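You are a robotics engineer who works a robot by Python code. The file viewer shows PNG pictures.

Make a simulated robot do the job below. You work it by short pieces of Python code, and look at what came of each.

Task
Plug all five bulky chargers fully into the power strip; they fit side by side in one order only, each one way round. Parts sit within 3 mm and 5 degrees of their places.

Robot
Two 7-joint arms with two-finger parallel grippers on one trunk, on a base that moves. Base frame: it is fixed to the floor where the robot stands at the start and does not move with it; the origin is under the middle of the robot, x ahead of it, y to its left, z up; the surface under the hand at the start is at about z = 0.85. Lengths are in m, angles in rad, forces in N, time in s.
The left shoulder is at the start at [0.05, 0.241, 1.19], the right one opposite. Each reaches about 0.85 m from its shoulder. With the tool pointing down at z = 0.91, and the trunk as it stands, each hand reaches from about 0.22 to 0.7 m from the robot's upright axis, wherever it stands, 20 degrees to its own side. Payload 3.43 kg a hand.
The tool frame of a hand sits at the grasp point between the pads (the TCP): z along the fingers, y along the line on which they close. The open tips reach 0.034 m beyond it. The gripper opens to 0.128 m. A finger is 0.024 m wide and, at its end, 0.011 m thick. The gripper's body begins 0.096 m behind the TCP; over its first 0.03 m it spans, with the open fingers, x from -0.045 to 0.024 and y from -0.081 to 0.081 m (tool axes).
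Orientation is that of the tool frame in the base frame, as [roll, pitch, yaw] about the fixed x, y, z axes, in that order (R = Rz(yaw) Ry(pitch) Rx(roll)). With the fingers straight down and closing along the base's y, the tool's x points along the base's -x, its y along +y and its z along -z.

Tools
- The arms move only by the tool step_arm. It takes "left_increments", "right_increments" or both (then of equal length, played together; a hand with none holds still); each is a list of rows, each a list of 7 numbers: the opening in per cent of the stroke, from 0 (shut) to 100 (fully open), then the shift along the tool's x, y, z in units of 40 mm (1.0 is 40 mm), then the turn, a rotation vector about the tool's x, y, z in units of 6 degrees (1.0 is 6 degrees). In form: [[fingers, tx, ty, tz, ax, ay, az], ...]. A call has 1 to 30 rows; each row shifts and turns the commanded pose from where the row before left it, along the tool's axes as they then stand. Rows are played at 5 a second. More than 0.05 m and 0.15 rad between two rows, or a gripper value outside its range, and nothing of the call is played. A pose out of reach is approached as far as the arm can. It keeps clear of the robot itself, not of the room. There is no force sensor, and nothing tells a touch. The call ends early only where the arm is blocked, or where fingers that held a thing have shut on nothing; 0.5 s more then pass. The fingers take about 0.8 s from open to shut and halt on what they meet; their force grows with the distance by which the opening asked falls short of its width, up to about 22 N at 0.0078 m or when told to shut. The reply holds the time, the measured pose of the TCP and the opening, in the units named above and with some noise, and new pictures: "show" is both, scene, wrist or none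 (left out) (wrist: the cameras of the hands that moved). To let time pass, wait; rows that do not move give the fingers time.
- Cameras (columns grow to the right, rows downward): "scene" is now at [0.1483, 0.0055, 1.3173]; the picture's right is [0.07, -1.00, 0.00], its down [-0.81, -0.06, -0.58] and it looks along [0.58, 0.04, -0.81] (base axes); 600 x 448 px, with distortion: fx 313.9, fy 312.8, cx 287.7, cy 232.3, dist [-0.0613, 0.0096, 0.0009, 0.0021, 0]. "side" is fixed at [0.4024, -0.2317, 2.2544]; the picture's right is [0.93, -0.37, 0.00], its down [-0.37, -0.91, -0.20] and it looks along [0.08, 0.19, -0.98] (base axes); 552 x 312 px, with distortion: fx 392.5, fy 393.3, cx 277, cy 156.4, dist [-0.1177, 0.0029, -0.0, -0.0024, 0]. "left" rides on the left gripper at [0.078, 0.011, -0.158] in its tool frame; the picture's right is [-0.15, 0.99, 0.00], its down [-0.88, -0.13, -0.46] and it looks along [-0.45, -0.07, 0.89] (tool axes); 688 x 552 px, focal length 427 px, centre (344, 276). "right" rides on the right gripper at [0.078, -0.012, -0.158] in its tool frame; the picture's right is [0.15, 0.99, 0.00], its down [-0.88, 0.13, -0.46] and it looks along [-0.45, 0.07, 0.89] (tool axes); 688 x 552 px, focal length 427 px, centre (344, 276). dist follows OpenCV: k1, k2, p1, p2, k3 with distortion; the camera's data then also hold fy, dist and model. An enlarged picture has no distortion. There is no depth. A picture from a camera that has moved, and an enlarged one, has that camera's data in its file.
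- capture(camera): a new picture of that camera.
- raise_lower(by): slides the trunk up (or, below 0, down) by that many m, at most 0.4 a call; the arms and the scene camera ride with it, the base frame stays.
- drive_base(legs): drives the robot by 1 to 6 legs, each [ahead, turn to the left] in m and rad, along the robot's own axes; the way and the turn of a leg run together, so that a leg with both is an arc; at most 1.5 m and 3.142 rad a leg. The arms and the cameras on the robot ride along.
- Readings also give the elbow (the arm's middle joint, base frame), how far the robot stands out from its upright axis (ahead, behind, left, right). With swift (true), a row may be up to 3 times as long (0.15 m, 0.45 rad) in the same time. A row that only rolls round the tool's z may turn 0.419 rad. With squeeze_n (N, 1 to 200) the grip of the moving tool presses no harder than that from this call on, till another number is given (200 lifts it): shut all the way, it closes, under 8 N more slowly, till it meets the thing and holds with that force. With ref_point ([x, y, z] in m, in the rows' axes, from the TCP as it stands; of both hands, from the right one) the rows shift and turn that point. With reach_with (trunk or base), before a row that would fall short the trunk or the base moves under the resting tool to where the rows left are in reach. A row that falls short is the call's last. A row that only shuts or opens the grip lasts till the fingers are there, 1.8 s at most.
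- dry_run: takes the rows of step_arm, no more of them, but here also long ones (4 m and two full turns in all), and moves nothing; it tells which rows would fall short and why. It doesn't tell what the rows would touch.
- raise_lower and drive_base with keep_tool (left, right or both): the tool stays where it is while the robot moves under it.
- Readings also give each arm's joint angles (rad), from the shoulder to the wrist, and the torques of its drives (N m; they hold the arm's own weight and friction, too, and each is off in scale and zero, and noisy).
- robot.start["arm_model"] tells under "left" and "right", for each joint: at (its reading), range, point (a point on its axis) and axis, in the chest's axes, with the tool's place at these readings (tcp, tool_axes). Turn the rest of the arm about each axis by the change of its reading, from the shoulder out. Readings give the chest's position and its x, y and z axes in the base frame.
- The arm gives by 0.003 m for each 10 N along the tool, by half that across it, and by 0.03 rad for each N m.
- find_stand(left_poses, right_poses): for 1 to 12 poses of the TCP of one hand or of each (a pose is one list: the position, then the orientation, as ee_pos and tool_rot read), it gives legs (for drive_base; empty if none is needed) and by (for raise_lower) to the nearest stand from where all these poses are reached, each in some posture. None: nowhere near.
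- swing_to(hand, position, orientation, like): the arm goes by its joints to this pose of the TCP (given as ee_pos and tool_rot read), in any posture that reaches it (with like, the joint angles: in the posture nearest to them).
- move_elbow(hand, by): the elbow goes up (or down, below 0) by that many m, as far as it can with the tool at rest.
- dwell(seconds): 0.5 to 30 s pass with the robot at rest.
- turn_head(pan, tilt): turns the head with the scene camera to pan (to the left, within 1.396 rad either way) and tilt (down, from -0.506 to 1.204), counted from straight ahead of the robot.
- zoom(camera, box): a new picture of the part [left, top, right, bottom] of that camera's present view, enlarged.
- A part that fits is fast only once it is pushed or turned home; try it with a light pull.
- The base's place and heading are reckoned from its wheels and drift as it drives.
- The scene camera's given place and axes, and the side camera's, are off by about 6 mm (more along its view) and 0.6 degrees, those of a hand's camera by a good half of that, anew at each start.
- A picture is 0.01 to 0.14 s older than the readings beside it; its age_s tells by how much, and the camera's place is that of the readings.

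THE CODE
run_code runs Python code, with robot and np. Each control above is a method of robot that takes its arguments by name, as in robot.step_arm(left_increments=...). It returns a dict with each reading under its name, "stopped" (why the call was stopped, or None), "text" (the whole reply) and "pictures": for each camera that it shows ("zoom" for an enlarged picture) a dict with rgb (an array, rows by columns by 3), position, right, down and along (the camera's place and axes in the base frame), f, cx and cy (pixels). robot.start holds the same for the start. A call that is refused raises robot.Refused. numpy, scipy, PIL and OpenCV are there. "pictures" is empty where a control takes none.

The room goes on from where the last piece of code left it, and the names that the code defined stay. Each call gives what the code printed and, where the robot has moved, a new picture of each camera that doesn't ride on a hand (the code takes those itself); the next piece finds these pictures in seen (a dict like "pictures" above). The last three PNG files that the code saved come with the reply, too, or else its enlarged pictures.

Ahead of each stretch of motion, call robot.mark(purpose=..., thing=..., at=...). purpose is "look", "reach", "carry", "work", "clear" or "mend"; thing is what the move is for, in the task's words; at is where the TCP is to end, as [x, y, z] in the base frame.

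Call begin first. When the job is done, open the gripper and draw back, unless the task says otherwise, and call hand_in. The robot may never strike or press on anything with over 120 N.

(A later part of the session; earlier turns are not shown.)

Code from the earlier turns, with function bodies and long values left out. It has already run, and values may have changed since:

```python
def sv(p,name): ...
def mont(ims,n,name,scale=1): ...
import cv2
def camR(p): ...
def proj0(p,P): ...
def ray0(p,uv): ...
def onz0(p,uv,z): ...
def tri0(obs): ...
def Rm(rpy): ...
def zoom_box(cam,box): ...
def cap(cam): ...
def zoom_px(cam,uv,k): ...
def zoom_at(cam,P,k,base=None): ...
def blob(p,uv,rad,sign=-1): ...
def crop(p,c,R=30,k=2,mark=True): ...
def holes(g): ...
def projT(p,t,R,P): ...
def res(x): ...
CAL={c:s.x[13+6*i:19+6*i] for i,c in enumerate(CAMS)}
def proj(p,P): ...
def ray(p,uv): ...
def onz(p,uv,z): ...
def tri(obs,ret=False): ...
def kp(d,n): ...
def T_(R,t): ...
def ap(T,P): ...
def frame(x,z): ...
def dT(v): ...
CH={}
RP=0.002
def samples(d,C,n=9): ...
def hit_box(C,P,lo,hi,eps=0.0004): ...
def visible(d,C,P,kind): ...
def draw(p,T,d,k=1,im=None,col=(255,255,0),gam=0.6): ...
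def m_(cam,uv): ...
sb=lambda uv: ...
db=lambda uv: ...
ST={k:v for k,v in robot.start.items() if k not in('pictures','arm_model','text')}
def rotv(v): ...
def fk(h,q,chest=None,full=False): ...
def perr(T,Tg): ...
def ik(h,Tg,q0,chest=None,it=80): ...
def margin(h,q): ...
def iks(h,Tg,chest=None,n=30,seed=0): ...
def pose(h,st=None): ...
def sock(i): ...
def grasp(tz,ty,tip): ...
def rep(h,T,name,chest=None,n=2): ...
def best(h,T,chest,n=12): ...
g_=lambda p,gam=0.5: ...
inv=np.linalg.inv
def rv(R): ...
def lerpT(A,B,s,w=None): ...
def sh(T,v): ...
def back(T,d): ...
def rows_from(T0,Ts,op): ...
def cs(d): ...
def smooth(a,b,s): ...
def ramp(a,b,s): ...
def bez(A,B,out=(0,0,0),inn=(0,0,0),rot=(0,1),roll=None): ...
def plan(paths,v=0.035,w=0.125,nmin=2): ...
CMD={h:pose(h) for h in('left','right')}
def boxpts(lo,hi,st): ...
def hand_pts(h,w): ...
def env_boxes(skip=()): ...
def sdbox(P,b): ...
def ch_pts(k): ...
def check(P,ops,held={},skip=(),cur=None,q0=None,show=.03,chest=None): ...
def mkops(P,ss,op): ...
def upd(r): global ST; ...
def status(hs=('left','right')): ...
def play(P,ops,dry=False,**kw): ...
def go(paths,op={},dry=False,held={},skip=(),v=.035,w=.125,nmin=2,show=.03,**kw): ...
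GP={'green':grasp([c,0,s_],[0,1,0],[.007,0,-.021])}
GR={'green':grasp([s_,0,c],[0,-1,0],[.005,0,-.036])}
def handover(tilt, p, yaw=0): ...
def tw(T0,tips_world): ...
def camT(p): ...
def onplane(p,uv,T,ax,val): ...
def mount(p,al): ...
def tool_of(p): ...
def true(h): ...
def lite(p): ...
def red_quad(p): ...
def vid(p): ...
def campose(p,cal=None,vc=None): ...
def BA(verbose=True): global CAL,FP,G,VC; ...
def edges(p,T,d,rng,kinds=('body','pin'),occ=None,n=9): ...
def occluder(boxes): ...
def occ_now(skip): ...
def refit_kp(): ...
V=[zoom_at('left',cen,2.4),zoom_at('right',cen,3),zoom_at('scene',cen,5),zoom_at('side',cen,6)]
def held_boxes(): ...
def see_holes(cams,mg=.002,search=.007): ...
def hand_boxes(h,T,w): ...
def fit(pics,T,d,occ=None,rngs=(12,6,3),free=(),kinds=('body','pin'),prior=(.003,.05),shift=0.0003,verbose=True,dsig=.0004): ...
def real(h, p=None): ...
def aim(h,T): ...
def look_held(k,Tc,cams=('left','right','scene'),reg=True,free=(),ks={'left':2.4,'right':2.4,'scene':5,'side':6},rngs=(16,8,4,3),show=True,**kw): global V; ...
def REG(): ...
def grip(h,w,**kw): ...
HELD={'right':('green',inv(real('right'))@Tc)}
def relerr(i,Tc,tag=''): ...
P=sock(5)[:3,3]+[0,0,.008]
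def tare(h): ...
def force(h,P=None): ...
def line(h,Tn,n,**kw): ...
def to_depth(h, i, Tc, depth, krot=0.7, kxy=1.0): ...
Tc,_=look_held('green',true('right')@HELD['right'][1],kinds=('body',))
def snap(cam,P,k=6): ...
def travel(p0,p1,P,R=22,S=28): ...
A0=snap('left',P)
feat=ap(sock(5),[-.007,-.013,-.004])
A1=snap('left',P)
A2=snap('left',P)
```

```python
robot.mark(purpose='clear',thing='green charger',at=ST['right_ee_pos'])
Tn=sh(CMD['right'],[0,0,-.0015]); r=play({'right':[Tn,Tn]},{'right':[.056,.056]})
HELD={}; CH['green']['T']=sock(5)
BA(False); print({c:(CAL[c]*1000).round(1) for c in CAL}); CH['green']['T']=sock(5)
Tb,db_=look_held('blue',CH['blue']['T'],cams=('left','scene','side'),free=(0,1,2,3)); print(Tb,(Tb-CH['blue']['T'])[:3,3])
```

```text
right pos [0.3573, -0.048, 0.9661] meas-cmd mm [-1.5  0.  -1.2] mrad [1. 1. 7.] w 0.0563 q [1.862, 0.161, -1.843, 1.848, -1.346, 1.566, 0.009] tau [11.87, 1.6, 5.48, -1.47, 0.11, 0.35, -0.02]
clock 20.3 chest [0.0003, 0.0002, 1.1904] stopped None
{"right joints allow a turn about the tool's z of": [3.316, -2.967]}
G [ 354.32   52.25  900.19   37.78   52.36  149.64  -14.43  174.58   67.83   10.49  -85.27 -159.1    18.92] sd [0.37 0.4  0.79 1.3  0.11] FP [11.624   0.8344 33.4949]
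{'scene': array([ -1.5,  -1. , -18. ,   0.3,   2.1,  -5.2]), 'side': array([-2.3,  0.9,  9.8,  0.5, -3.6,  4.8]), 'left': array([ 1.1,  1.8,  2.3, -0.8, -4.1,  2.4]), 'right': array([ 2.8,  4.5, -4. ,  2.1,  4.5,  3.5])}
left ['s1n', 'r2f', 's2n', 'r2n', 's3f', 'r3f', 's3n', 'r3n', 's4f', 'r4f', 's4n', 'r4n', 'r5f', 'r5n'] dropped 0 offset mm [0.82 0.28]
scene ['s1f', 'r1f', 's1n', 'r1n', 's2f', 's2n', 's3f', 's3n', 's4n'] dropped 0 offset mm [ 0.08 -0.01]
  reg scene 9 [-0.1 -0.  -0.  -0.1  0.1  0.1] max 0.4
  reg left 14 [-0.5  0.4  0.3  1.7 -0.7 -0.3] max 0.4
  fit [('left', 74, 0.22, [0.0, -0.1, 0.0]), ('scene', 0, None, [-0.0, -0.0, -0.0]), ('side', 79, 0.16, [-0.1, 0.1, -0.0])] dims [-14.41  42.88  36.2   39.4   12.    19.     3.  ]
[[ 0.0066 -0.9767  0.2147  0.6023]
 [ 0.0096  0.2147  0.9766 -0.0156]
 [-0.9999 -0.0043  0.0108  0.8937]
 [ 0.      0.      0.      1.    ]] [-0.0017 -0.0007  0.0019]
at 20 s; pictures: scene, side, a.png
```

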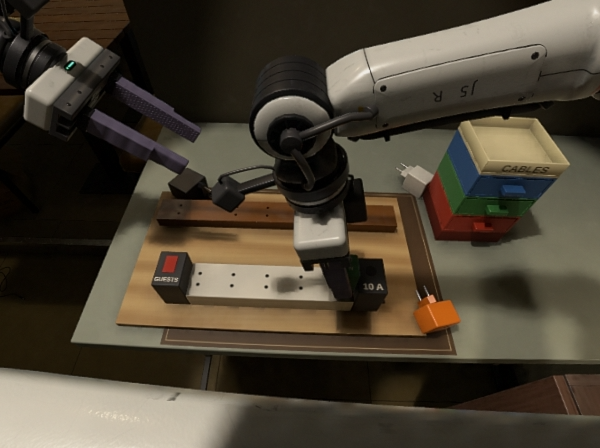

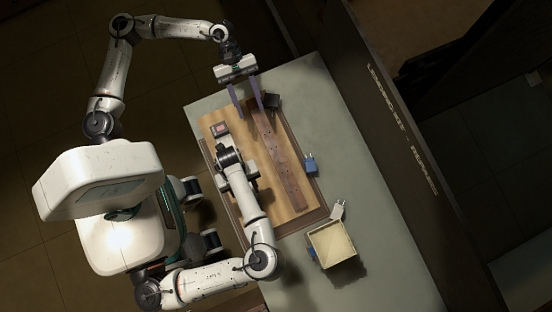

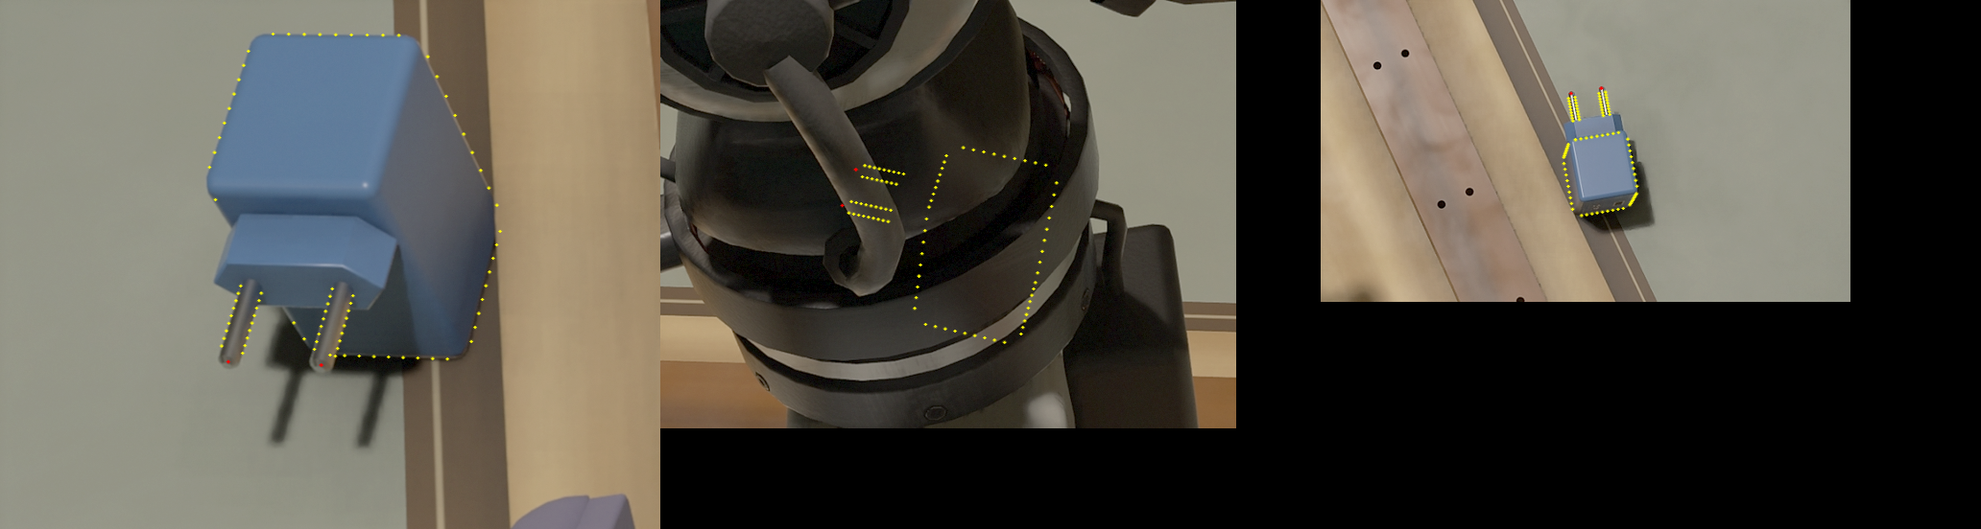

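```python
dgreen=CH['green']['d'].copy(); refit_kp(); CH['green']={'T':sock(5),'d':dgreen}
CH['blue']={'T':T_(frame([0,0,-1],Tb[:3,2]*[1,1,0]),Tb[:3,3]),'d':db_}
c,s_=cs(-22); GP['blue']=grasp([c,0,s_],[0,1,0],[.008,0,-.018])
c,s_=cs(15); GR['blue']=grasp([s_,0,c],[0,-1,0],[.004,0,-.033])
Tpick=CH['blue']['T']@GP['blue']; pre=back(Tpick,.05)
Th=handover(42,[.43,.065,1.015]); Lg=Th@GP['blue']; Rp=back(Th@GR['blue'],.055)
path={'left':bez(CMD['left'],pre,out=[.05,-.01,0],inn=-.06*pre[:3,2]),'right':bez(CMD['right'],Rp,out=[0,.012,.08],rot=(.12,1))}
go(path,dry=True,show=.04)
print(robot.dry_run(left_increments=rows_from(CMD['left'],[pre,Tpick,sh(Tpick,[-.02,.02,.06]),Lg],.04))['text'])
check({'left':[Tpick],'right':[Rp]},{'left':[.056],'right':[.056]},show=.06)
check({'left':[Lg],'right':[Th@GR['blue']]},{'left':[.035],'right':[.035]},show=.06)
```

```text
green dims [-8.9837 24.7132 35.0707 47.8002] rms 1.8 [0.376  0.3139 0.877 ]
blue dims [-14.6775  43.1822  36.301   39.9084] rms 1.06 [ 0.6026 -0.015   0.8934]
white dims [-13.4475  31.384   36.2978  44.3827] rms 1.9 [ 0.6385 -0.2059  0.8839]
black dims [-20.0434  36.3313  36.4233  51.2454] rms 1.12 [0.5508 0.1967 0.8806]
orange dims [-19.6015  30.2578  34.5072  36.1939] rms 1.84 [ 0.3505 -0.194   0.8826]
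  rows 10 | right finger-green 9@0; right finger-10A 23@0; left finger-blue 29@9
  q {'left': array([ 1.59,  0.02, -1.7 ,  0.59, -1.09,  1.39, -1.26]), 'right': array([ 1.83,  0.53, -1.47,  1.74, -1.16,  1.32, -0.33])}
  dry: every row is in reach
every row is in reach
  rows 1 | left finger-blue 10@0; left finger-board 19@0; left finger-rack 24@0; left finger-table 29@0; Lbody-Rfinger 59@0
  rows 1 | Lfinger-Rfinger 4@0
at 20 s; pictures: scene, side
```

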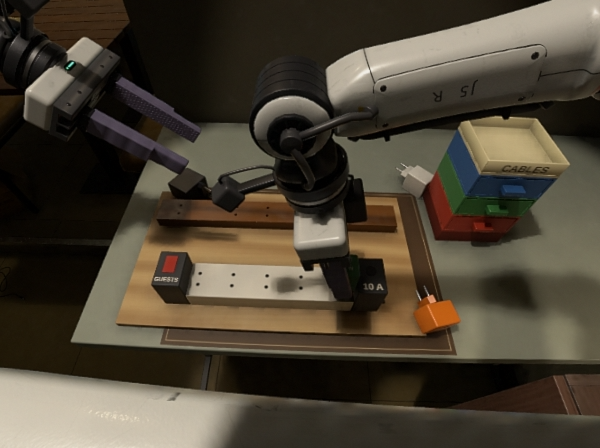

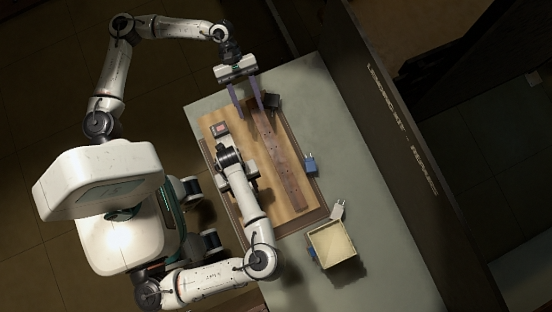

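```python
Th=handover(42,[.415,.065,1.015]); Lg=Th@GP['blue']; Rp=back(Th@GR['blue'],.055)
path={'left':bez(CMD['left'],pre,out=[.05,-.01,0],inn=-.06*pre[:3,2]),'right':bez(CMD['right'],Rp,out=[0,.012,.08],rot=(.12,1))}
robot.mark(purpose='reach',thing='blue charger',at=Tpick[:3,3].tolist())
r=go(path)
Tb,db_=look_held('blue',CH['blue']['T'],cams=('left','scene','right'),shift=[.001,.0003,.001]); print(Tb,(Tb-CH['blue']['T'])[:3,3])
```

```text
left pos [0.6043, -0.0038, 0.963] meas-cmd mm [-0.9 -1.3 -0.6] mrad [-4.  4. -3.] w 0.0564 q [1.602, 0.016, -1.728, 0.583, -1.051, 1.389, -1.272] tau [18.31, 0.46, 3.6, -0.47, 0.32, -0.11, 0.03]
right pos [0.4118, -0.0009, 1.1161] meas-cmd mm [-3.2 -0.4 -0. ] mrad [ 2. -3. -3.] w 0.0563 q [1.852, 0.552, -1.471, 1.808, -1.152, 1.292, -0.281] tau [12.32, -0.23, 6.11, -1.77, 0.16, -0.5, 0.0]
clock 22.8 chest [0.0003, 0.0002, 1.1896] stopped None
{"left joints allow a turn about the tool's z of": [1.745, -4.363], "right joints allow a turn about the tool's z of": [4.189, -2.793]}
left ['r3f', 'r3n', 'r4f', 'r4n', 'r5f', 'r5n'] dropped 0 offset mm [-1.38  0.88]
scene ['s1f', 'r1f', 's1n', 'r1n', 's2f', 'r2f', 's2n', 'r2n', 's3f', 'r3f', 's3n', 'r3n', 's4f', 'r4f', 's4n', 'r4n', 'r5f', 'r5n'] dropped 0 offset mm [-0.16  0.02]
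right ['s1f', 'r1f', 's1n', 'r1n', 'r2f', 'r2n', 'r3f', 'r3n'] dropped 0 offset mm [ 0.13 -0.7 ]
  reg right 8 [-0.6  1.  -1.2 -0.1  0.4  0.4] max 1.3
  reg left 6 [ 1.2 -0.4  0.2  2.1  0.8  0.2] max 0.4
  reg scene 18 [ 0.2  0.1  0.   0.2  0.  -0.1] max 10.8
  fit [('left', 63, 0.24, [0.3, 0.1, 0.2]), ('scene', 27, 0.33, [-0.1, -0.0, -0.0]), ('right', 29, 0.31, [0.3, 0.4, 0.0])] dims [-14.41  42.88  36.2   39.4   12.    19.     3.  ]
[[-0.0027 -0.9754  0.2205  0.6023]
 [-0.003   0.2205  0.9754 -0.015 ]
 [-1.      0.002  -0.0035  0.8937]
 [ 0.      0.      0.      1.    ]] [-0.0001  0.0006  0.    ]
at 23 s; pictures: scene, side, a.png
```

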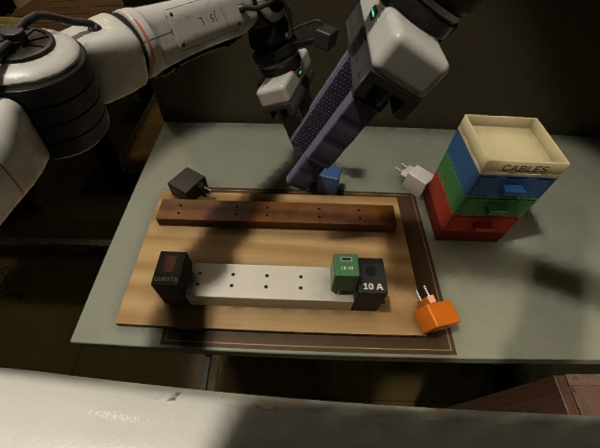

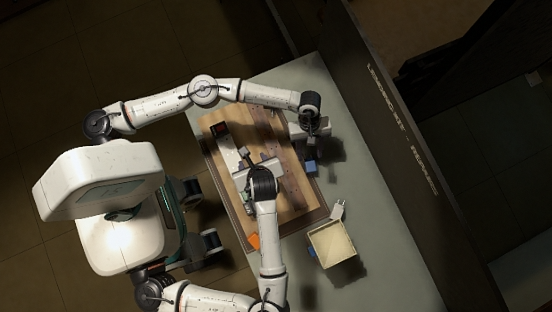

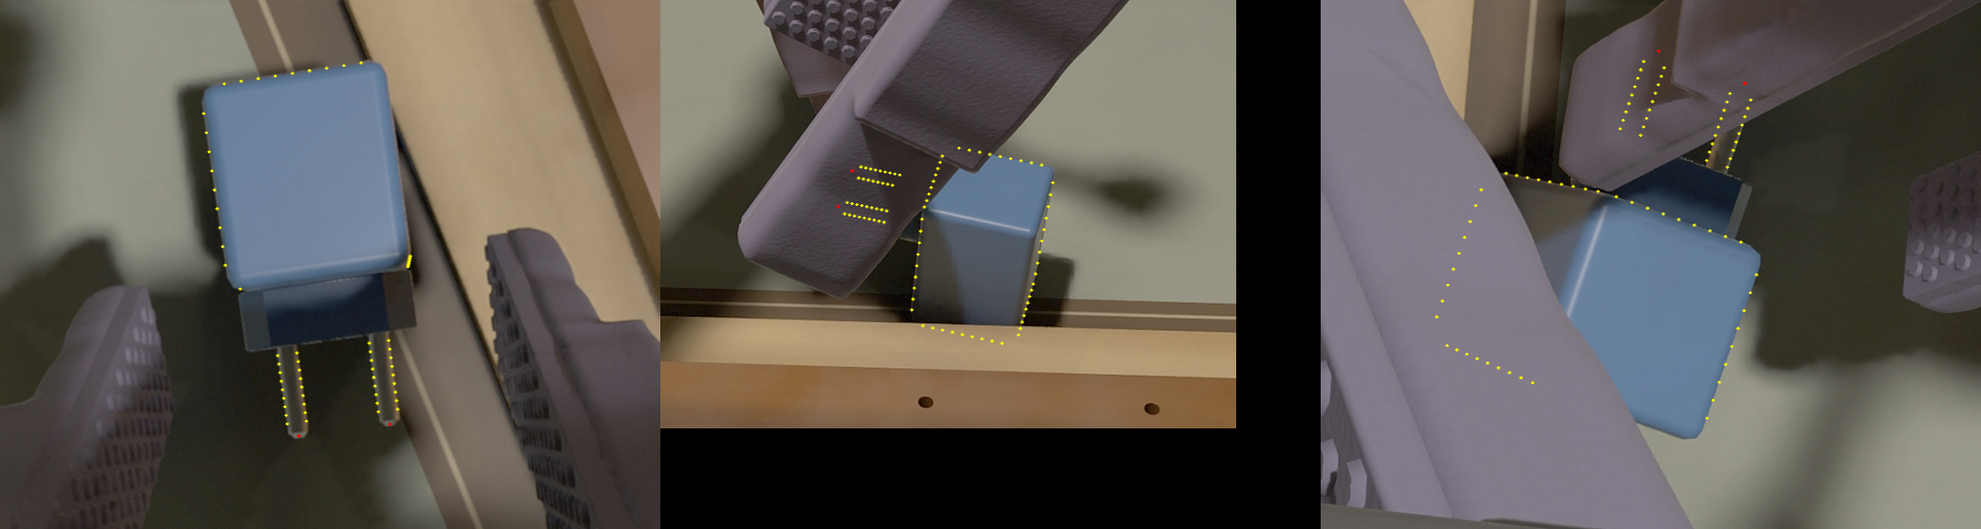

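```python
CH['blue']['T']=T_(frame([0,0,-1],Tb[:3,2]*[1,1,0]),Tb[:3,3]); Tpick=CH['blue']['T']@GP['blue']
r=go({'left':bez(CMD['left'],aim('left',Tpick))},{'left':(.05,.3,1)},v=.02)
Tb,_=look_held('blue',CH['blue']['T'],cams=('left','scene','right'),shift=[.001,.0003,.001])
e=perr(GP['blue'],inv(Tb)@real('left'))*1000; print('grip error',e.round(1))
cpx=proj(V[0],ap(Tb,[-.014,0,-.032]))[0].astype(int); col=V[0]['rgb'][cpx[1],cpx[0]].astype(int); print(col)
if np.abs(e[:3]).max()<2.5 and col[2]>col[0]+20:
    r=grip('left',0)
    Tb,_=look_held('blue',Tb,cams=('left','scene','right'),shift=[.001,.0003,.001])
    HELD={'left':('blue',inv(real('left'))@Tb)}; print('grip error',(perr(GP['blue'],inv(HELD['left'][1]))*1000).round(1))
    Lg=Th@inv(HELD['left'][1])
    path={'left':bez(CMD['left'],Lg,out=[-.01,.025,.1],inn=[.03,.05,-.025],rot=(.1,1))}
    go(path,dry=True,held=HELD,show=.04)
```

```text
left pos [0.6042, -0.0188, 0.9156] meas-cmd mm [ 1.3 -1.1 -0.8] mrad [-4.  0.  3.] w 0.0514 q [1.52, -0.051, -1.742, 0.503, -1.077, 1.33, -1.307] tau [17.46, -0.45, 3.65, -0.85, 0.4, 0.04, -0.05]
clock 24.1 chest [0.0003, 0.0002, 1.1897] stopped None
{"left joints allow a turn about the tool's z of": [1.745, -4.363]}
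left ['r4f', 'r4n', 'r5f', 'r5n'] dropped 0 offset mm [-0.52 -0.43]
scene ['s1f', 'r1f', 's1n', 'r1n', 's2f', 'r2f', 's2n', 'r2n', 's3f', 'r3f', 's3n', 'r3n', 's4f', 'r4f', 's4n', 'r4n', 'r5f', 'r5n'] dropped 0 offset mm [ 0.04 -0.03]
right ['s1f', 'r1f', 's1n', 'r1n', 'r2f', 'r2n', 'r3f', 'r3n'] dropped 1 offset mm [ 0.15 -0.45]
  reg right 8 [-0.6  1.  -1.   0.5  0.6  0.3] max 2.0
  reg left 4 [ 0.5  0.2  0.1 -0.7  0.2  0. ] max 0.5
  reg scene 18 [ 0.   0.1  0.   0.1 -0.1 -0. ] max 9.4
  fit [('left', 63, 0.43, [0.3, -0.3, 0.2]), ('scene', 21, 0.15, [-0.0, -0.0, -0.0]), ('right', 21, 0.28, [0.1, 0.5, 0.0])] dims [-14.41  42.88  36.2   39.4   12.    19.     3.  ]
grip error [-0.8 -1.7  0.8 -3.8 -7.7 -8.2]
[ 69  88 117]
left pos [0.604, -0.0191, 0.9156] meas-cmd mm [ 1.1 -1.4 -0.8] mrad [-4.  0.  1.] w 0.0352 q [1.52, -0.051, -1.742, 0.504, -1.077, 1.328, -1.306] tau [17.78, -0.2, 3.42, -0.65, 0.42, -0.03, -0.03]
clock 25.3 chest [0.0003, 0.0002, 1.1896] stopped None
{"left joints allow a turn about the tool's z of": [1.745, -4.363]}
left ['r4f', 'r4n', 'r5f', 'r5n'] dropped 0 offset mm [-0.4  -0.47]
scene ['s1f', 'r1f', 's1n', 'r1n', 's2f', 'r2f', 's2n', 'r2n', 's3f', 'r3f', 's3n', 'r3n', 's4f', 'r4f', 's4n', 'r4n', 'r5f', 'r5n'] dropped 0 offset mm [-0.06  0.05]
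right ['s1f', 'r1f', 's1n', 'r1n', 'r2f', 'r2n', 'r3f', 'r3n'] dropped 1 offset mm [ 0.14 -0.54]
  reg scene 18 [ 0.1  0.1  0.1  0.2 -0.1 -0.1] max 9.7
  reg left 4 [ 0.5  0.2  0.2 -0.7  0.1  0.1] max 0.4
  reg right 8 [-0.6  1.  -0.9  0.4  0.7  0.3] max 2.2
  fit [('left', 61, 0.4, [0.9, -0.3, 1.1]), ('scene', 22, 0.4, [-0.1, 0.0, -0.1]), ('right', 15, 0.17, [0.2, 0.1, 0.1])] dims [-14.41  42.88  36.2   39.4   12.    19.     3.  ]
grip error [  0.3  -0.7   0.1 -14.3 -16.3 -16.1]
  rows 11 | left load-board 1@0; left load-table 10@0; left load-rack 28@2; left finger-board 30@0; Lload-Rfinger 34@10; left finger-rack 37@0
  q {'left': array([ 1.27,  1.11, -1.44,  1.96, -0.64,  0.74, -1.27])}
  dry: every row is in reach
at 25 s; pictures: scene, side, a.png
```

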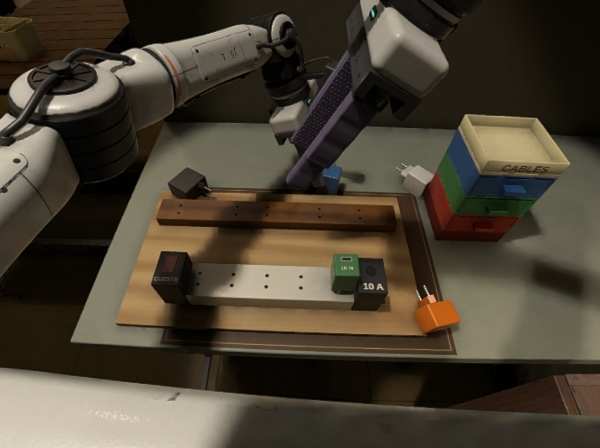

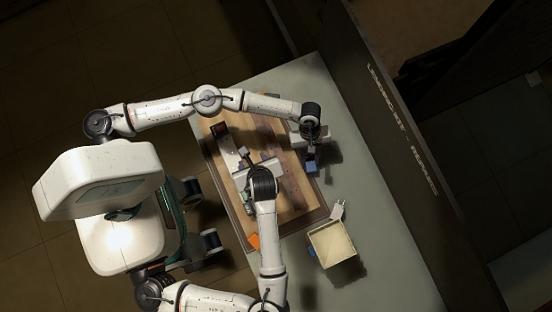

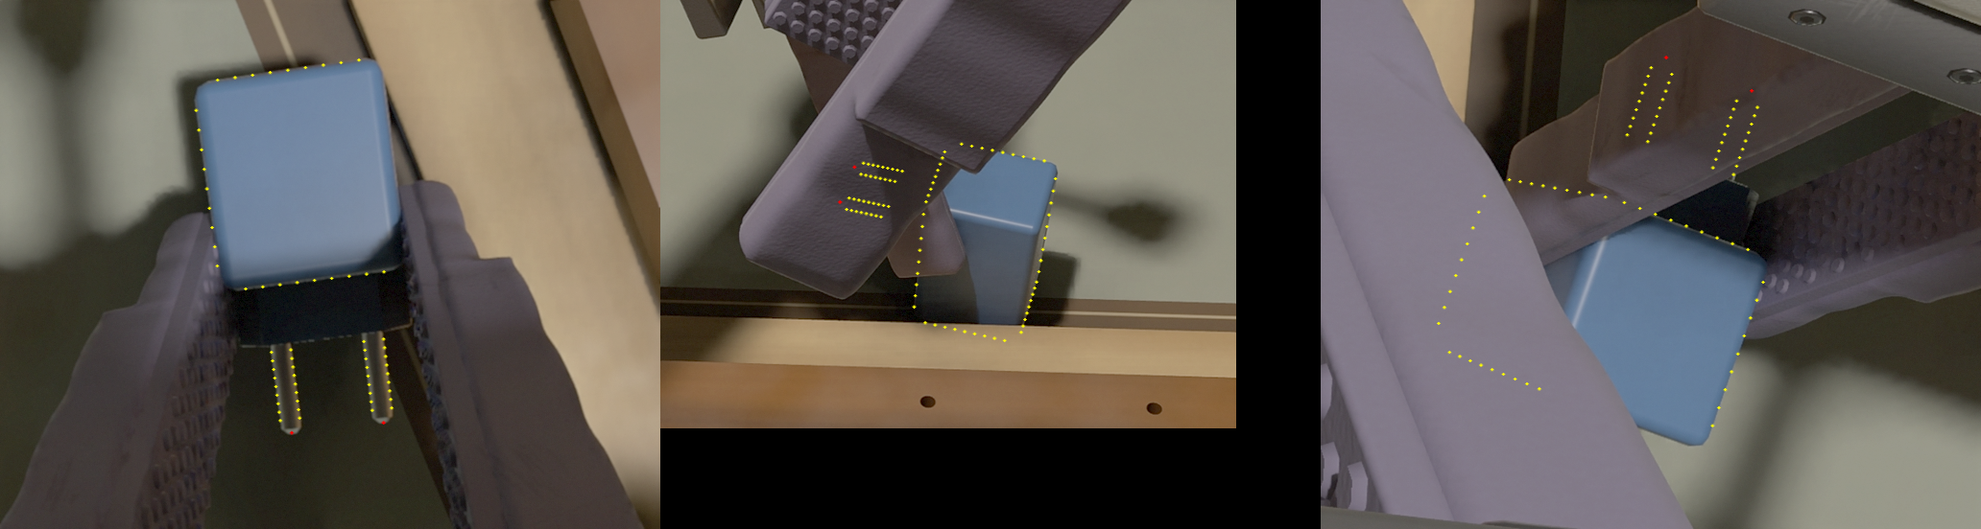

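```python
HELD={'left':('blue',inv(GP['blue']))}; Lg=Th@GP['blue']
path={'left':bez(CMD['left'],Lg,out=[.004,.025,.115],inn=[.03,.05,-.02],rot=(.1,1))}
go(path,dry=True,held=HELD,show=.04)
robot.mark(purpose='carry',thing='blue charger',at=Lg[:3,3].tolist())
r=go(path,v=.032)
Tc,db_=look_held('blue',true('left')@HELD['left'][1],free=(0,1,2,3))
print('left grip error',(perr(GP['blue'],inv(Tc)@real('left'))*1000).round(1))
Rt=Tc@GR['blue']; check({'left':[real('left')],'right':[Rt]},{'left':[.035],'right':[.035]},skip=['blue']); print(perr(Th,Tc)*1000)
```

```text
rows 11 | left load-board -0@0; left load-table 10@0; left finger-board 31@0; Lload-Rfinger 34@10; left load-rack 36@2; left finger-rack 38@0
  q {'left': array([ 1.25,  1.1 , -1.43,  1.94, -0.61,  0.76, -1.31])}
  dry: every row is in reach
left pos [0.414, 0.0787, 1.0342] meas-cmd mm [-1.  -0.3 -0.5] mrad [-1.  3.  1.] w 0.0352 q [1.237, 1.101, -1.415, 1.939, -0.614, 0.768, -1.309] tau [10.42, 1.31, 6.27, 1.61, 0.74, -0.3, -0.07]
clock 28.1 chest [0.0003, 0.0002, 1.1901] stopped None
{"left joints allow a turn about the tool's z of": [1.92, -5.061]}
right ['r1f', 's1n', 'r2f', 'r2n', 'r3f', 'r3n'] dropped 0 offset mm [ 0.14 -0.58]
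scene ['s1f', 'r1f', 's1n', 'r1n', 's2f', 's2n', 's3f', 's3n', 's4f', 'r4f', 's4n', 'r4n', 'r5f', 'r5n'] dropped 0 offset mm [-0.01  0.02]
  reg scene 14 [-0.  -0.  -0.1 -0.1  0.1 -0.1] max 4.0
  reg right 6 [-0.2  0.7 -1.1 -0.1 -0.5  0.7] max 0.8
  fit [('left', 68, 0.45, [-0.5, 0.2, -0.2]), ('right', 52, 0.65, [0.1, 0.0, -0.1]), ('scene', 41, 0.61, [0.4, -0.3, 0.3])] dims [-13.72  42.18  36.04  40.05  12.    19.     3.  ]
left grip error [ -1.1   0.6   0.3  -3.2 -24.8   4.6]
  rows 1 | Lfinger-Rfinger 5@0
[ -0.1257  -1.2516  -0.2712 -24.8598  -2.593   -0.6462]
at 28 s; pictures: scene, side, a.png
```

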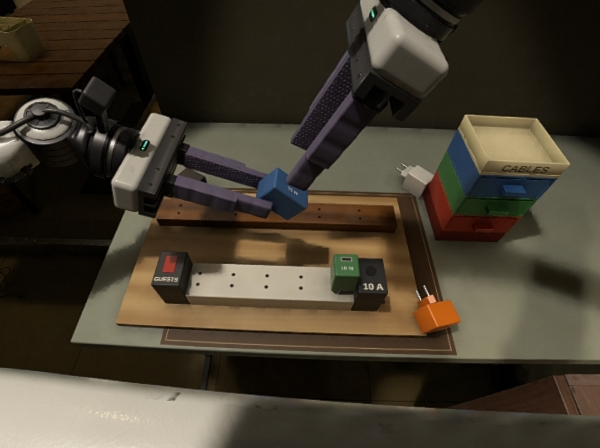

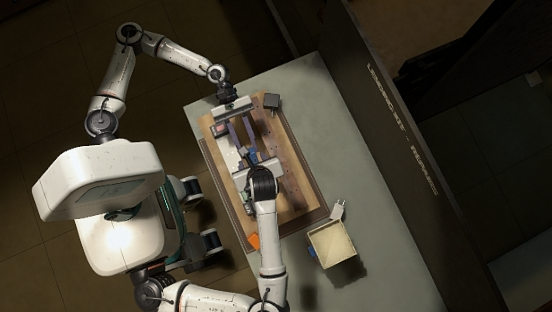

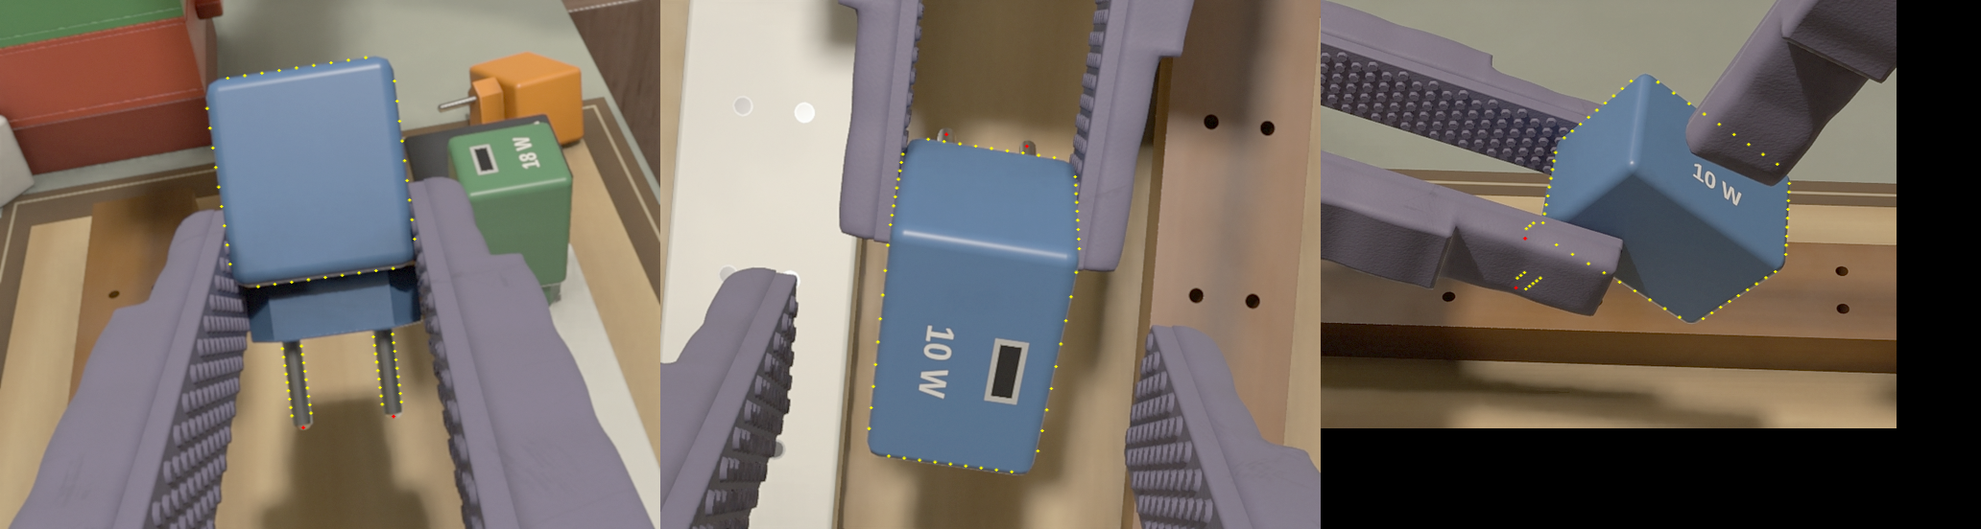

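```python
CH['blue']['d']=np.array([-.0142,.0425,.0361,.0399,.012,.019,.003]); HELD={'left':('blue',inv(real('left'))@Tc)}
def take_over(k,giver,taker,Tc,wopen=.056,wapp=.048):
    global HELD
    Rt=Tc@GR[k]
    robot.mark(purpose='reach',thing=k+' charger',at=Rt[:3,3].tolist())
    go({taker:bez(CMD[taker],aim(taker,Rt))},{taker:wapp},v=.02)
    Tc,_=look_held(k,Tc,shift=[.0007,.0007,.0003])
    e=perr(GR[k],inv(Tc)@real(taker))*1000; print('taker grip error',e.round(1))
    if ST['stopped'] or np.abs(e[:3]).max()>2.5: print('HALT'); return Tc
    grip(taker,0)
    if not .032<ST[taker+'_gripper_width']<.039: print('HALT width'); return Tc
    robot.mark(purpose='clear',thing=k+' charger',at=ST[giver+'_ee_pos'])
    grip(giver,wopen)
    HELD={taker:(k,inv(GR[k]))}
    Tc,_=look_held(k,Tc,shift=[.0007,.0007,.0003])
    HELD={taker:(k,inv(real(taker))@Tc)}
    print('taker grip error',(perr(GR[k],inv(HELD[taker][1]))*1000).round(1)); return Tc
Tc=take_over('blue','left','right',Tc)
```

```text
right pos [0.4152, 0.0252, 1.0661] meas-cmd mm [-1.3 -0.5 -1.3] mrad [2. 1. 1.] w 0.0492 q [1.78, 0.469, -1.538, 1.798, -1.248, 1.218, -0.25] tau [12.54, 1.03, 6.33, -1.19, 0.12, -0.56, 0.0]
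clock 29.5 chest [0.0004, 0.0002, 1.1901] stopped None
{"right joints allow a turn about the tool's z of": [4.189, -2.793]}
right ['r1f', 's1n', 'r2f', 's2n', 'r2n', 'r3f'] dropped 0 offset mm [ 0.19 -1.39]
scene ['s1f', 'r1f', 's1n', 'r1n', 's2f', 's2n', 's3f', 's3n', 's4f', 'r4f', 's4n', 'r4n', 'r5f', 'r5n'] dropped 0 offset mm [0.01 0.02]
  reg right 6 [-0.1  1.2  0.3  0.1 -0.6  1.2] max 1.6
  reg scene 14 [-0.1 -0.  -0.  -0.1  0.1 -0.1] max 3.8
code10:15: RuntimeWarning: invalid value encountered in sqrt
  v=C-c; v=v-ax*(v@ax); D=np.linalg.norm(v); u=v/D; w=np.cross(ax,u); ca=r/D; sa=np.sqrt(1-ca*ca)
  fit [('left', 61, 0.3, [-0.9, 0.7, -0.6]), ('right', 59, 0.4, [-0.1, -0.2, 0.2]), ('scene', 38, 0.41, [0.2, -0.1, 0.1])] dims [-14.2  42.5  36.1  39.9  12.   19.    3. ]
taker grip error [  0.5  -0.8   1.1 -12.2   1.5  -7.8]
right pos [0.4149, 0.0244, 1.068] meas-cmd mm [-1.6 -1.3  0.6] mrad [2. 1. 1.] w 0.0353 q [1.782, 0.469, -1.536, 1.798, -1.248, 1.22, -0.25] tau [12.69, 0.19, 6.39, -1.8, 0.12, -0.44, -0.03]
clock 30.5 chest [0.0003, 0.0002, 1.1901] stopped None
{"right joints allow a turn about the tool's z of": [4.189, -2.793]}
left pos [0.415, 0.0773, 1.0328] meas-cmd mm [ 0.  -1.7 -1.9] mrad [1. 3. 1.] w 0.0564 q [1.237, 1.1, -1.415, 1.939, -0.614, 0.766, -1.309] tau [10.26, 1.84, 6.52, 1.32, 0.67, -0.19, -0.02]
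clock 31.3 chest [0.0003, 0.0002, 1.1901] stopped None
{"left joints allow a turn about the tool's z of": [1.92, -5.061]}
right ['r2f', 's2n', 'r3f', 's3n', 'r3n'] dropped 0 offset mm [ 0.35 -1.32]
scene ['s1f', 's1n', 'r1n', 's2f', 's2n', 's3f', 's3n', 's4f', 'r4f', 's4n', 'r4n', 'r5f', 'r5n'] dropped 0 offset mm [-0.02  0.01]
  reg right 5 [-0.3  0.5  0.3 -1.9 -0.2  1.3] max 1.1
  reg scene 13 [-0.  -0.  -0.1 -0.1  0.  -0.1] max 3.8
  fit [('left', 63, 0.56, [-0.9, 0.5, -0.1]), ('right', 48, 0.57, [-0.2, 0.1, -0.1]), ('scene', 49, 0.79, [0.2, -0.1, 0.0])] dims [-14.2  42.5  36.1  39.9  12.   19.    3. ]
taker grip error [-0.4 -0.1  0.1 -9.7 -0.1 -6.6]
at 31 s; pictures: scene, side, a.png
```

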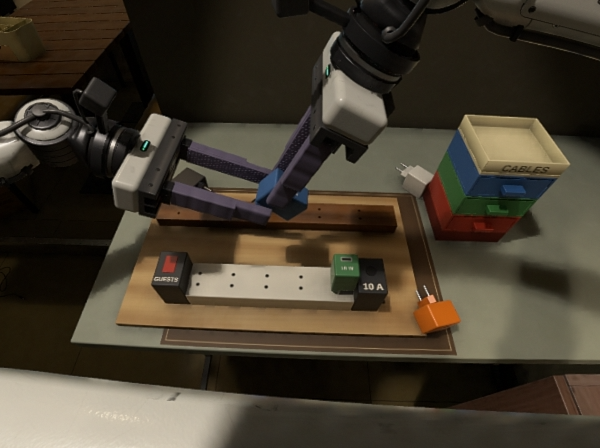

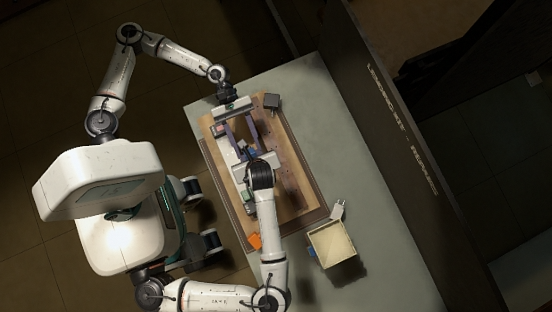

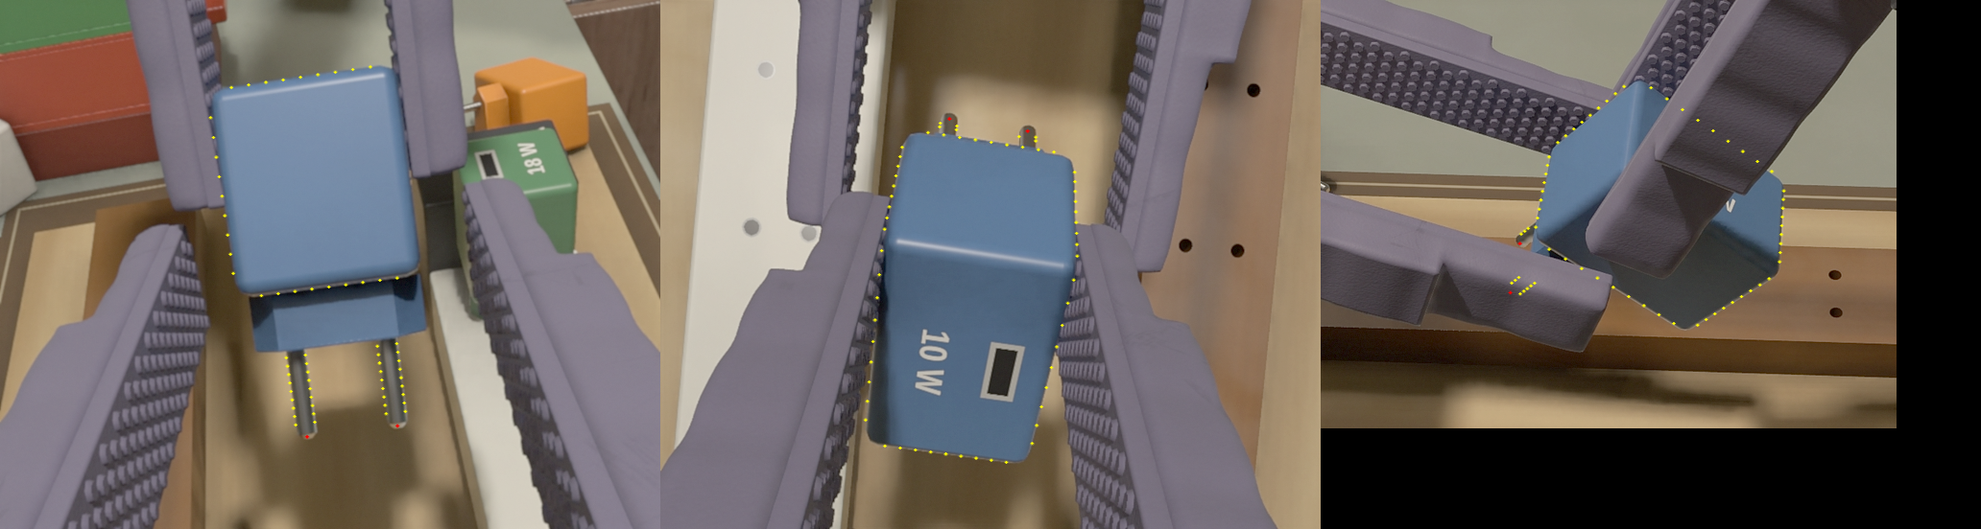

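```python
import warnings; warnings.filterwarnings('ignore')
def flat(k,h):
    # pads lie flat on the faces: keep only the measured slide and turn within the pads' plane
    g=inv(HELD[h][1]); e=perr(GR[k],g); g=T_(rotv(np.array([0,e[4],0]))@GR[k][:3,:3],GR[k][:3,3]+[e[0],0,e[2]]); HELD[h]=(k,inv(g))
flat('blue','right')
Rh=sh(sock(4),[0,.0025,.019+.008])@inv(HELD['right'][1])
Lw=T_(Rm([np.radians(14),0,0])@CMD['left'][:3,:3],[.475,.21,1.06])
path={'left':bez(CMD['left'],Lw,out=-.08*CMD['left'][:3,2]),'right':bez(CMD['right'],Rh,out=[0,-.012,0.004],inn=[0,0.025,.07],rot=(.03,.8))}
go(path,dry=True,held=HELD,show=.04,v=.026)
robot.mark(purpose='carry',thing='blue charger',at=(sock(4)@inv(HELD['right'][1]))[:3,3].tolist())
r=go(path,v=.026)
Tc,_=look_held('blue',true('right')@HELD['right'][1])
relerr(4,Tc); relerr(4,real('right')@HELD['right'][1],'by grip')
P=sock(4)[:3,3]+[0,0,.008]
W=[zoom_at(c,P,6) for c in('left','right','scene')]; mont([g_(p,.7) for p in W],3,'b.png',.96)
```

```text
rows 10 | right load-green 3@9; Lfinger-Rfinger 5@0; right load-strip 8@9; Lfinger-Rload 9@0; right finger-green 31@9
  q {'left': array([ 1.44,  1.14, -1.4 ,  1.59, -0.71,  1.25, -1.26]), 'right': array([ 1.91,  0.01, -1.79,  1.69, -1.25,  1.58, -0.  ])}
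  dry: every row is in reach
left pos [0.475, 0.2098, 1.0589] meas-cmd mm [ 0.  -0.2 -1.1] mrad [-5.  1. -0.] w 0.0564 q [1.438, 1.143, -1.391, 1.59, -0.707, 1.246, -1.264] tau [11.06, 0.69, 6.79, 0.54, 0.8, -0.26, -0.01]
right pos [0.3544, 0.0073, 0.9925] meas-cmd mm [-1.7 -0.4 -0.4] mrad [-2. -1.  1.] w 0.0353 q [1.913, 0.007, -1.798, 1.693, -1.25, 1.581, -0.003] tau [11.75, 1.98, 5.31, -2.38, 0.09, 0.31, -0.05]
clock 33.7 chest [0.0004, 0.0002, 1.1896] stopped None
{"left joints allow a turn about the tool's z of": [1.745, -4.712], "right joints allow a turn about the tool's z of": [3.316, -2.967]}
left ['s2f', 'r2f', 's2n', 'r2n', 's3f', 'r3f', 's3n', 'r3n', 's4f', 'r4f', 's4n', 'r4n', 'r5f', 'r5n'] dropped 0 offset mm [-1.29  1.38]
right ['s3f', 'r3f', 's3n', 'r3n', 'r4f', 'r4n', 'r5f', 'r5n'] dropped 0 offset mm [-0.56  0.15]
scene ['s1f', 'r1f', 's1n', 'r1n', 's2f', 's2n', 's3f', 's3n', 'r5f', 'r5n'] dropped 0 offset mm [-0.02  0.04]
  reg left 14 [ 0.7 -0.6 -1.2  1.1  1.5 -0.3] max 0.3
  reg scene 10 [ 0. -0. -0.  0. -0.  0.] max 0.5
  reg right 8 [ 0.4  0.2 -0.4  1.1  0.1  0.5] max 0.3
  fit [('left', 51, 0.35, [0.1, -0.1, 0.0]), ('right', 48, 0.07, [-0.1, -0.1, -0.0]), ('scene', 24, 0.49, [0.1, 0.2, 0.0])] dims [-14.2  42.5  36.1  39.9  12.   19.    3. ]
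 pin tips vs socket (strip axes) mm [-0.27  2.01  9.19] neck [-0.47  1.74 28.19] deg [ 0.8  -0.6  -0.38]
by grip pin tips vs socket (strip axes) mm [-0.82  1.33  8.92] neck [-0.85  1.35 27.92] deg [-0.07 -0.11  0.03]
at 34 s; pictures: scene, side, a.png, b.png
```

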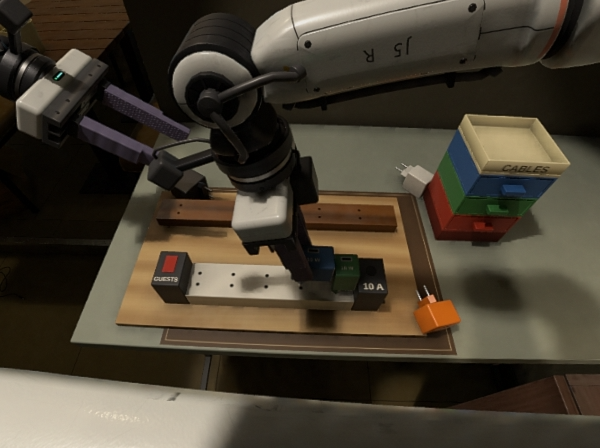

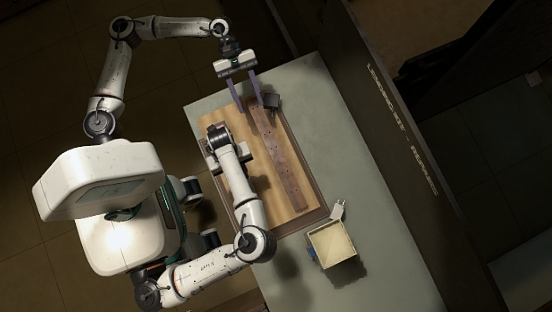

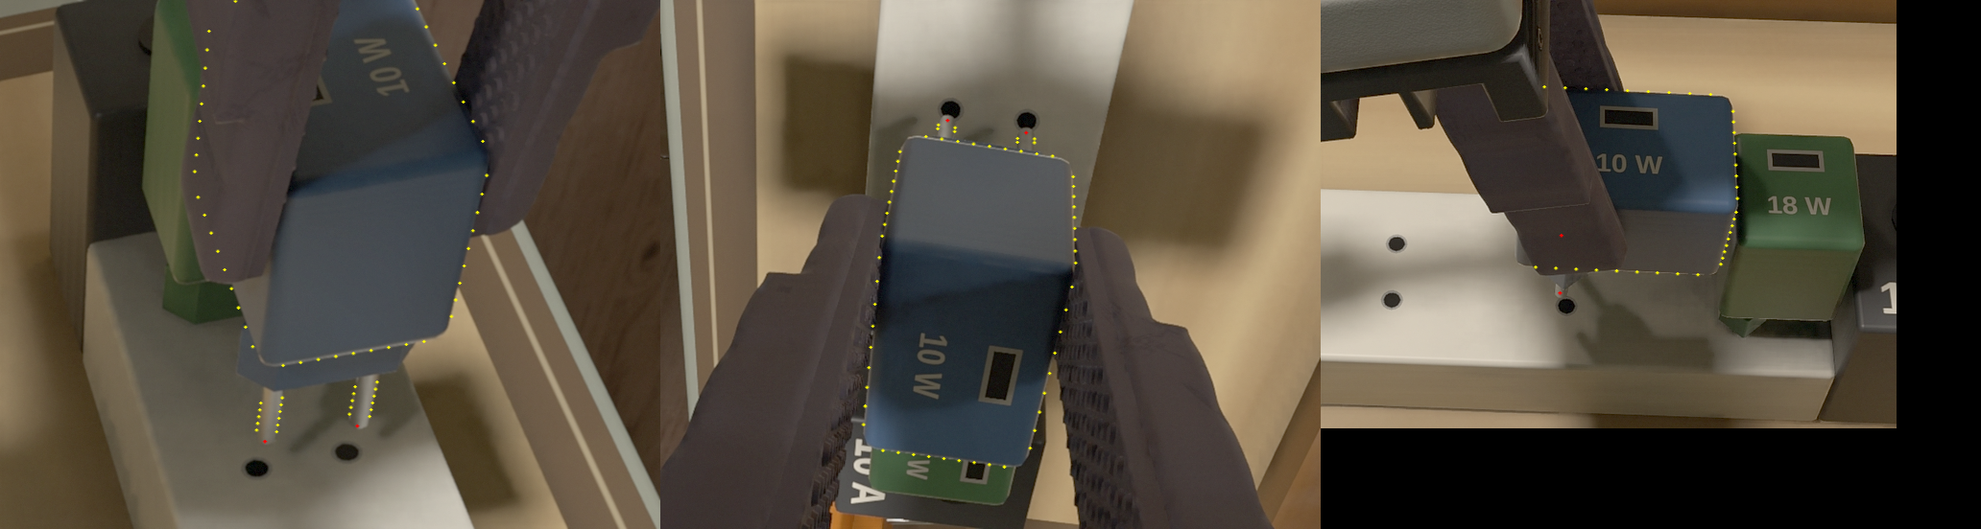

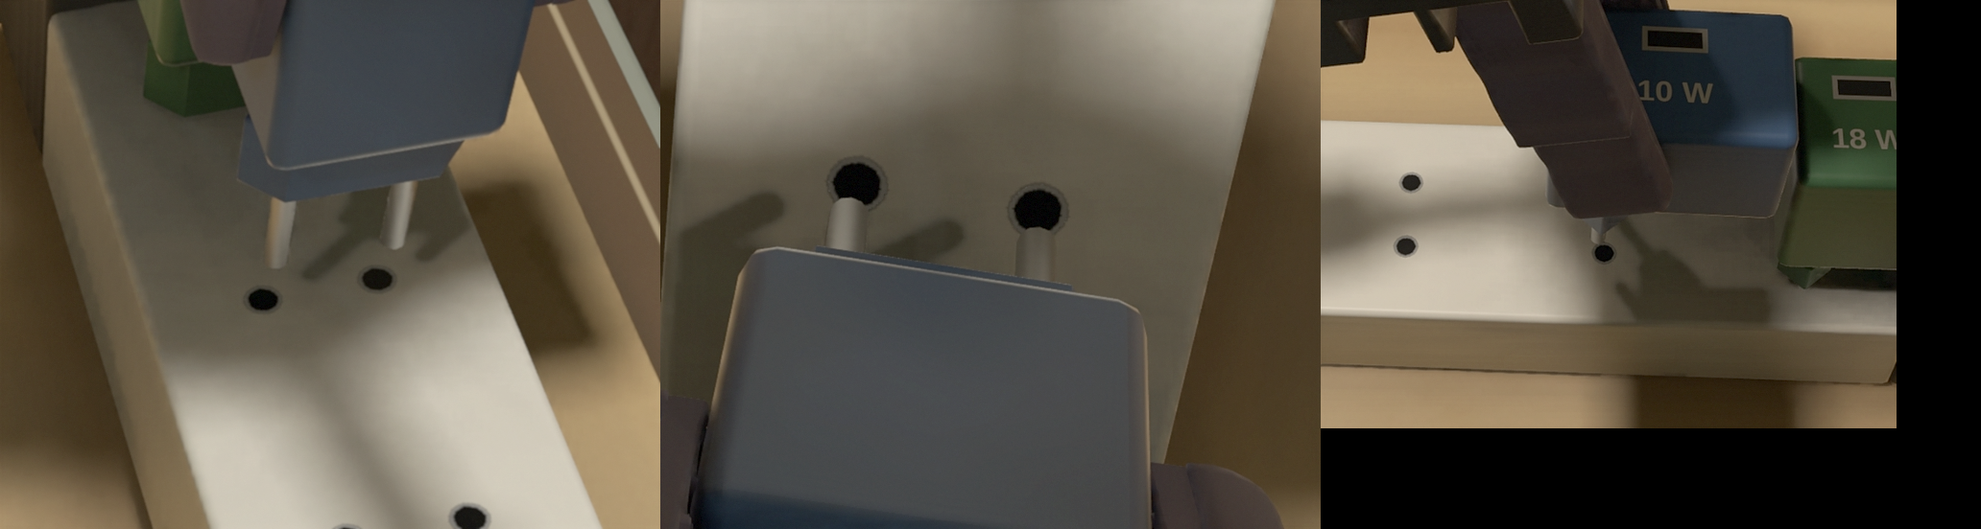

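```python
_samples0=samples
def samples(d,C,n=9):
    out=_samples0(d,C,n)
    for sy in(-1,1):
        c=np.array([0,sy*.0095,d[5]-.001]); v=C-c; u=v*[1,1,0]; u=u/(np.linalg.norm(u)+1e-9); A=np.cross([0,0,1.],u)
        ca=-v[2]/np.linalg.norm(v); sa=np.sqrt(1-ca*ca); u=u*np.sign(ca)
        Pt=c+RP*u if RP*abs(ca)>.001*sa+.0012*abs(ca) else c+[0,0,.001]+.0012*u
        for j in range(3): out.append((Pt,A,u,'tip',True))
    return out
def fit_pins(W,k,Tc,occ=None):
    T,_,sv_=fit(W,Tc,CH[k]['d'],occ_now([k]) if occ is None else occ,rngs=(9,5,3),kinds=('pin','tip'),prior=(.002,.004),shift=.00012)
    mont([cv2.getRectSubPix(draw(p,sh(T,v),CH[k]['d'],k=2),(600,460),tuple((proj(p,ap(T,[0,0,.016]))[0]*2).tolist())) for p,v in zip(W,sv_)],3,'b.png')
    return T
Tg_=real('right')@HELD['right'][1]; Tm=lerpT(Tg_,Tc,.3); Tm[:3,3]=(Tg_[:3,3]+Tc[:3,3])/2
Tp=fit_pins(W,'blue',Tm); relerr(4,Tp)
```

```text
fit [('left', 27, 0.37, [0.0, -0.1, 0.1]), ('right', 13, 0.35, [0.0, 0.1, -0.0]), ('scene', 3, 0.74, [-0.0, 0.0, -0.0])] dims [-14.2  42.5  36.1  39.9  12.   19.    3. ]
 pin tips vs socket (strip axes) mm [-0.38  1.75  9.32] neck [-0.48  1.69 28.32] deg [ 0.2  -0.3  -0.17]
at 34 s; pictures: b.png
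```

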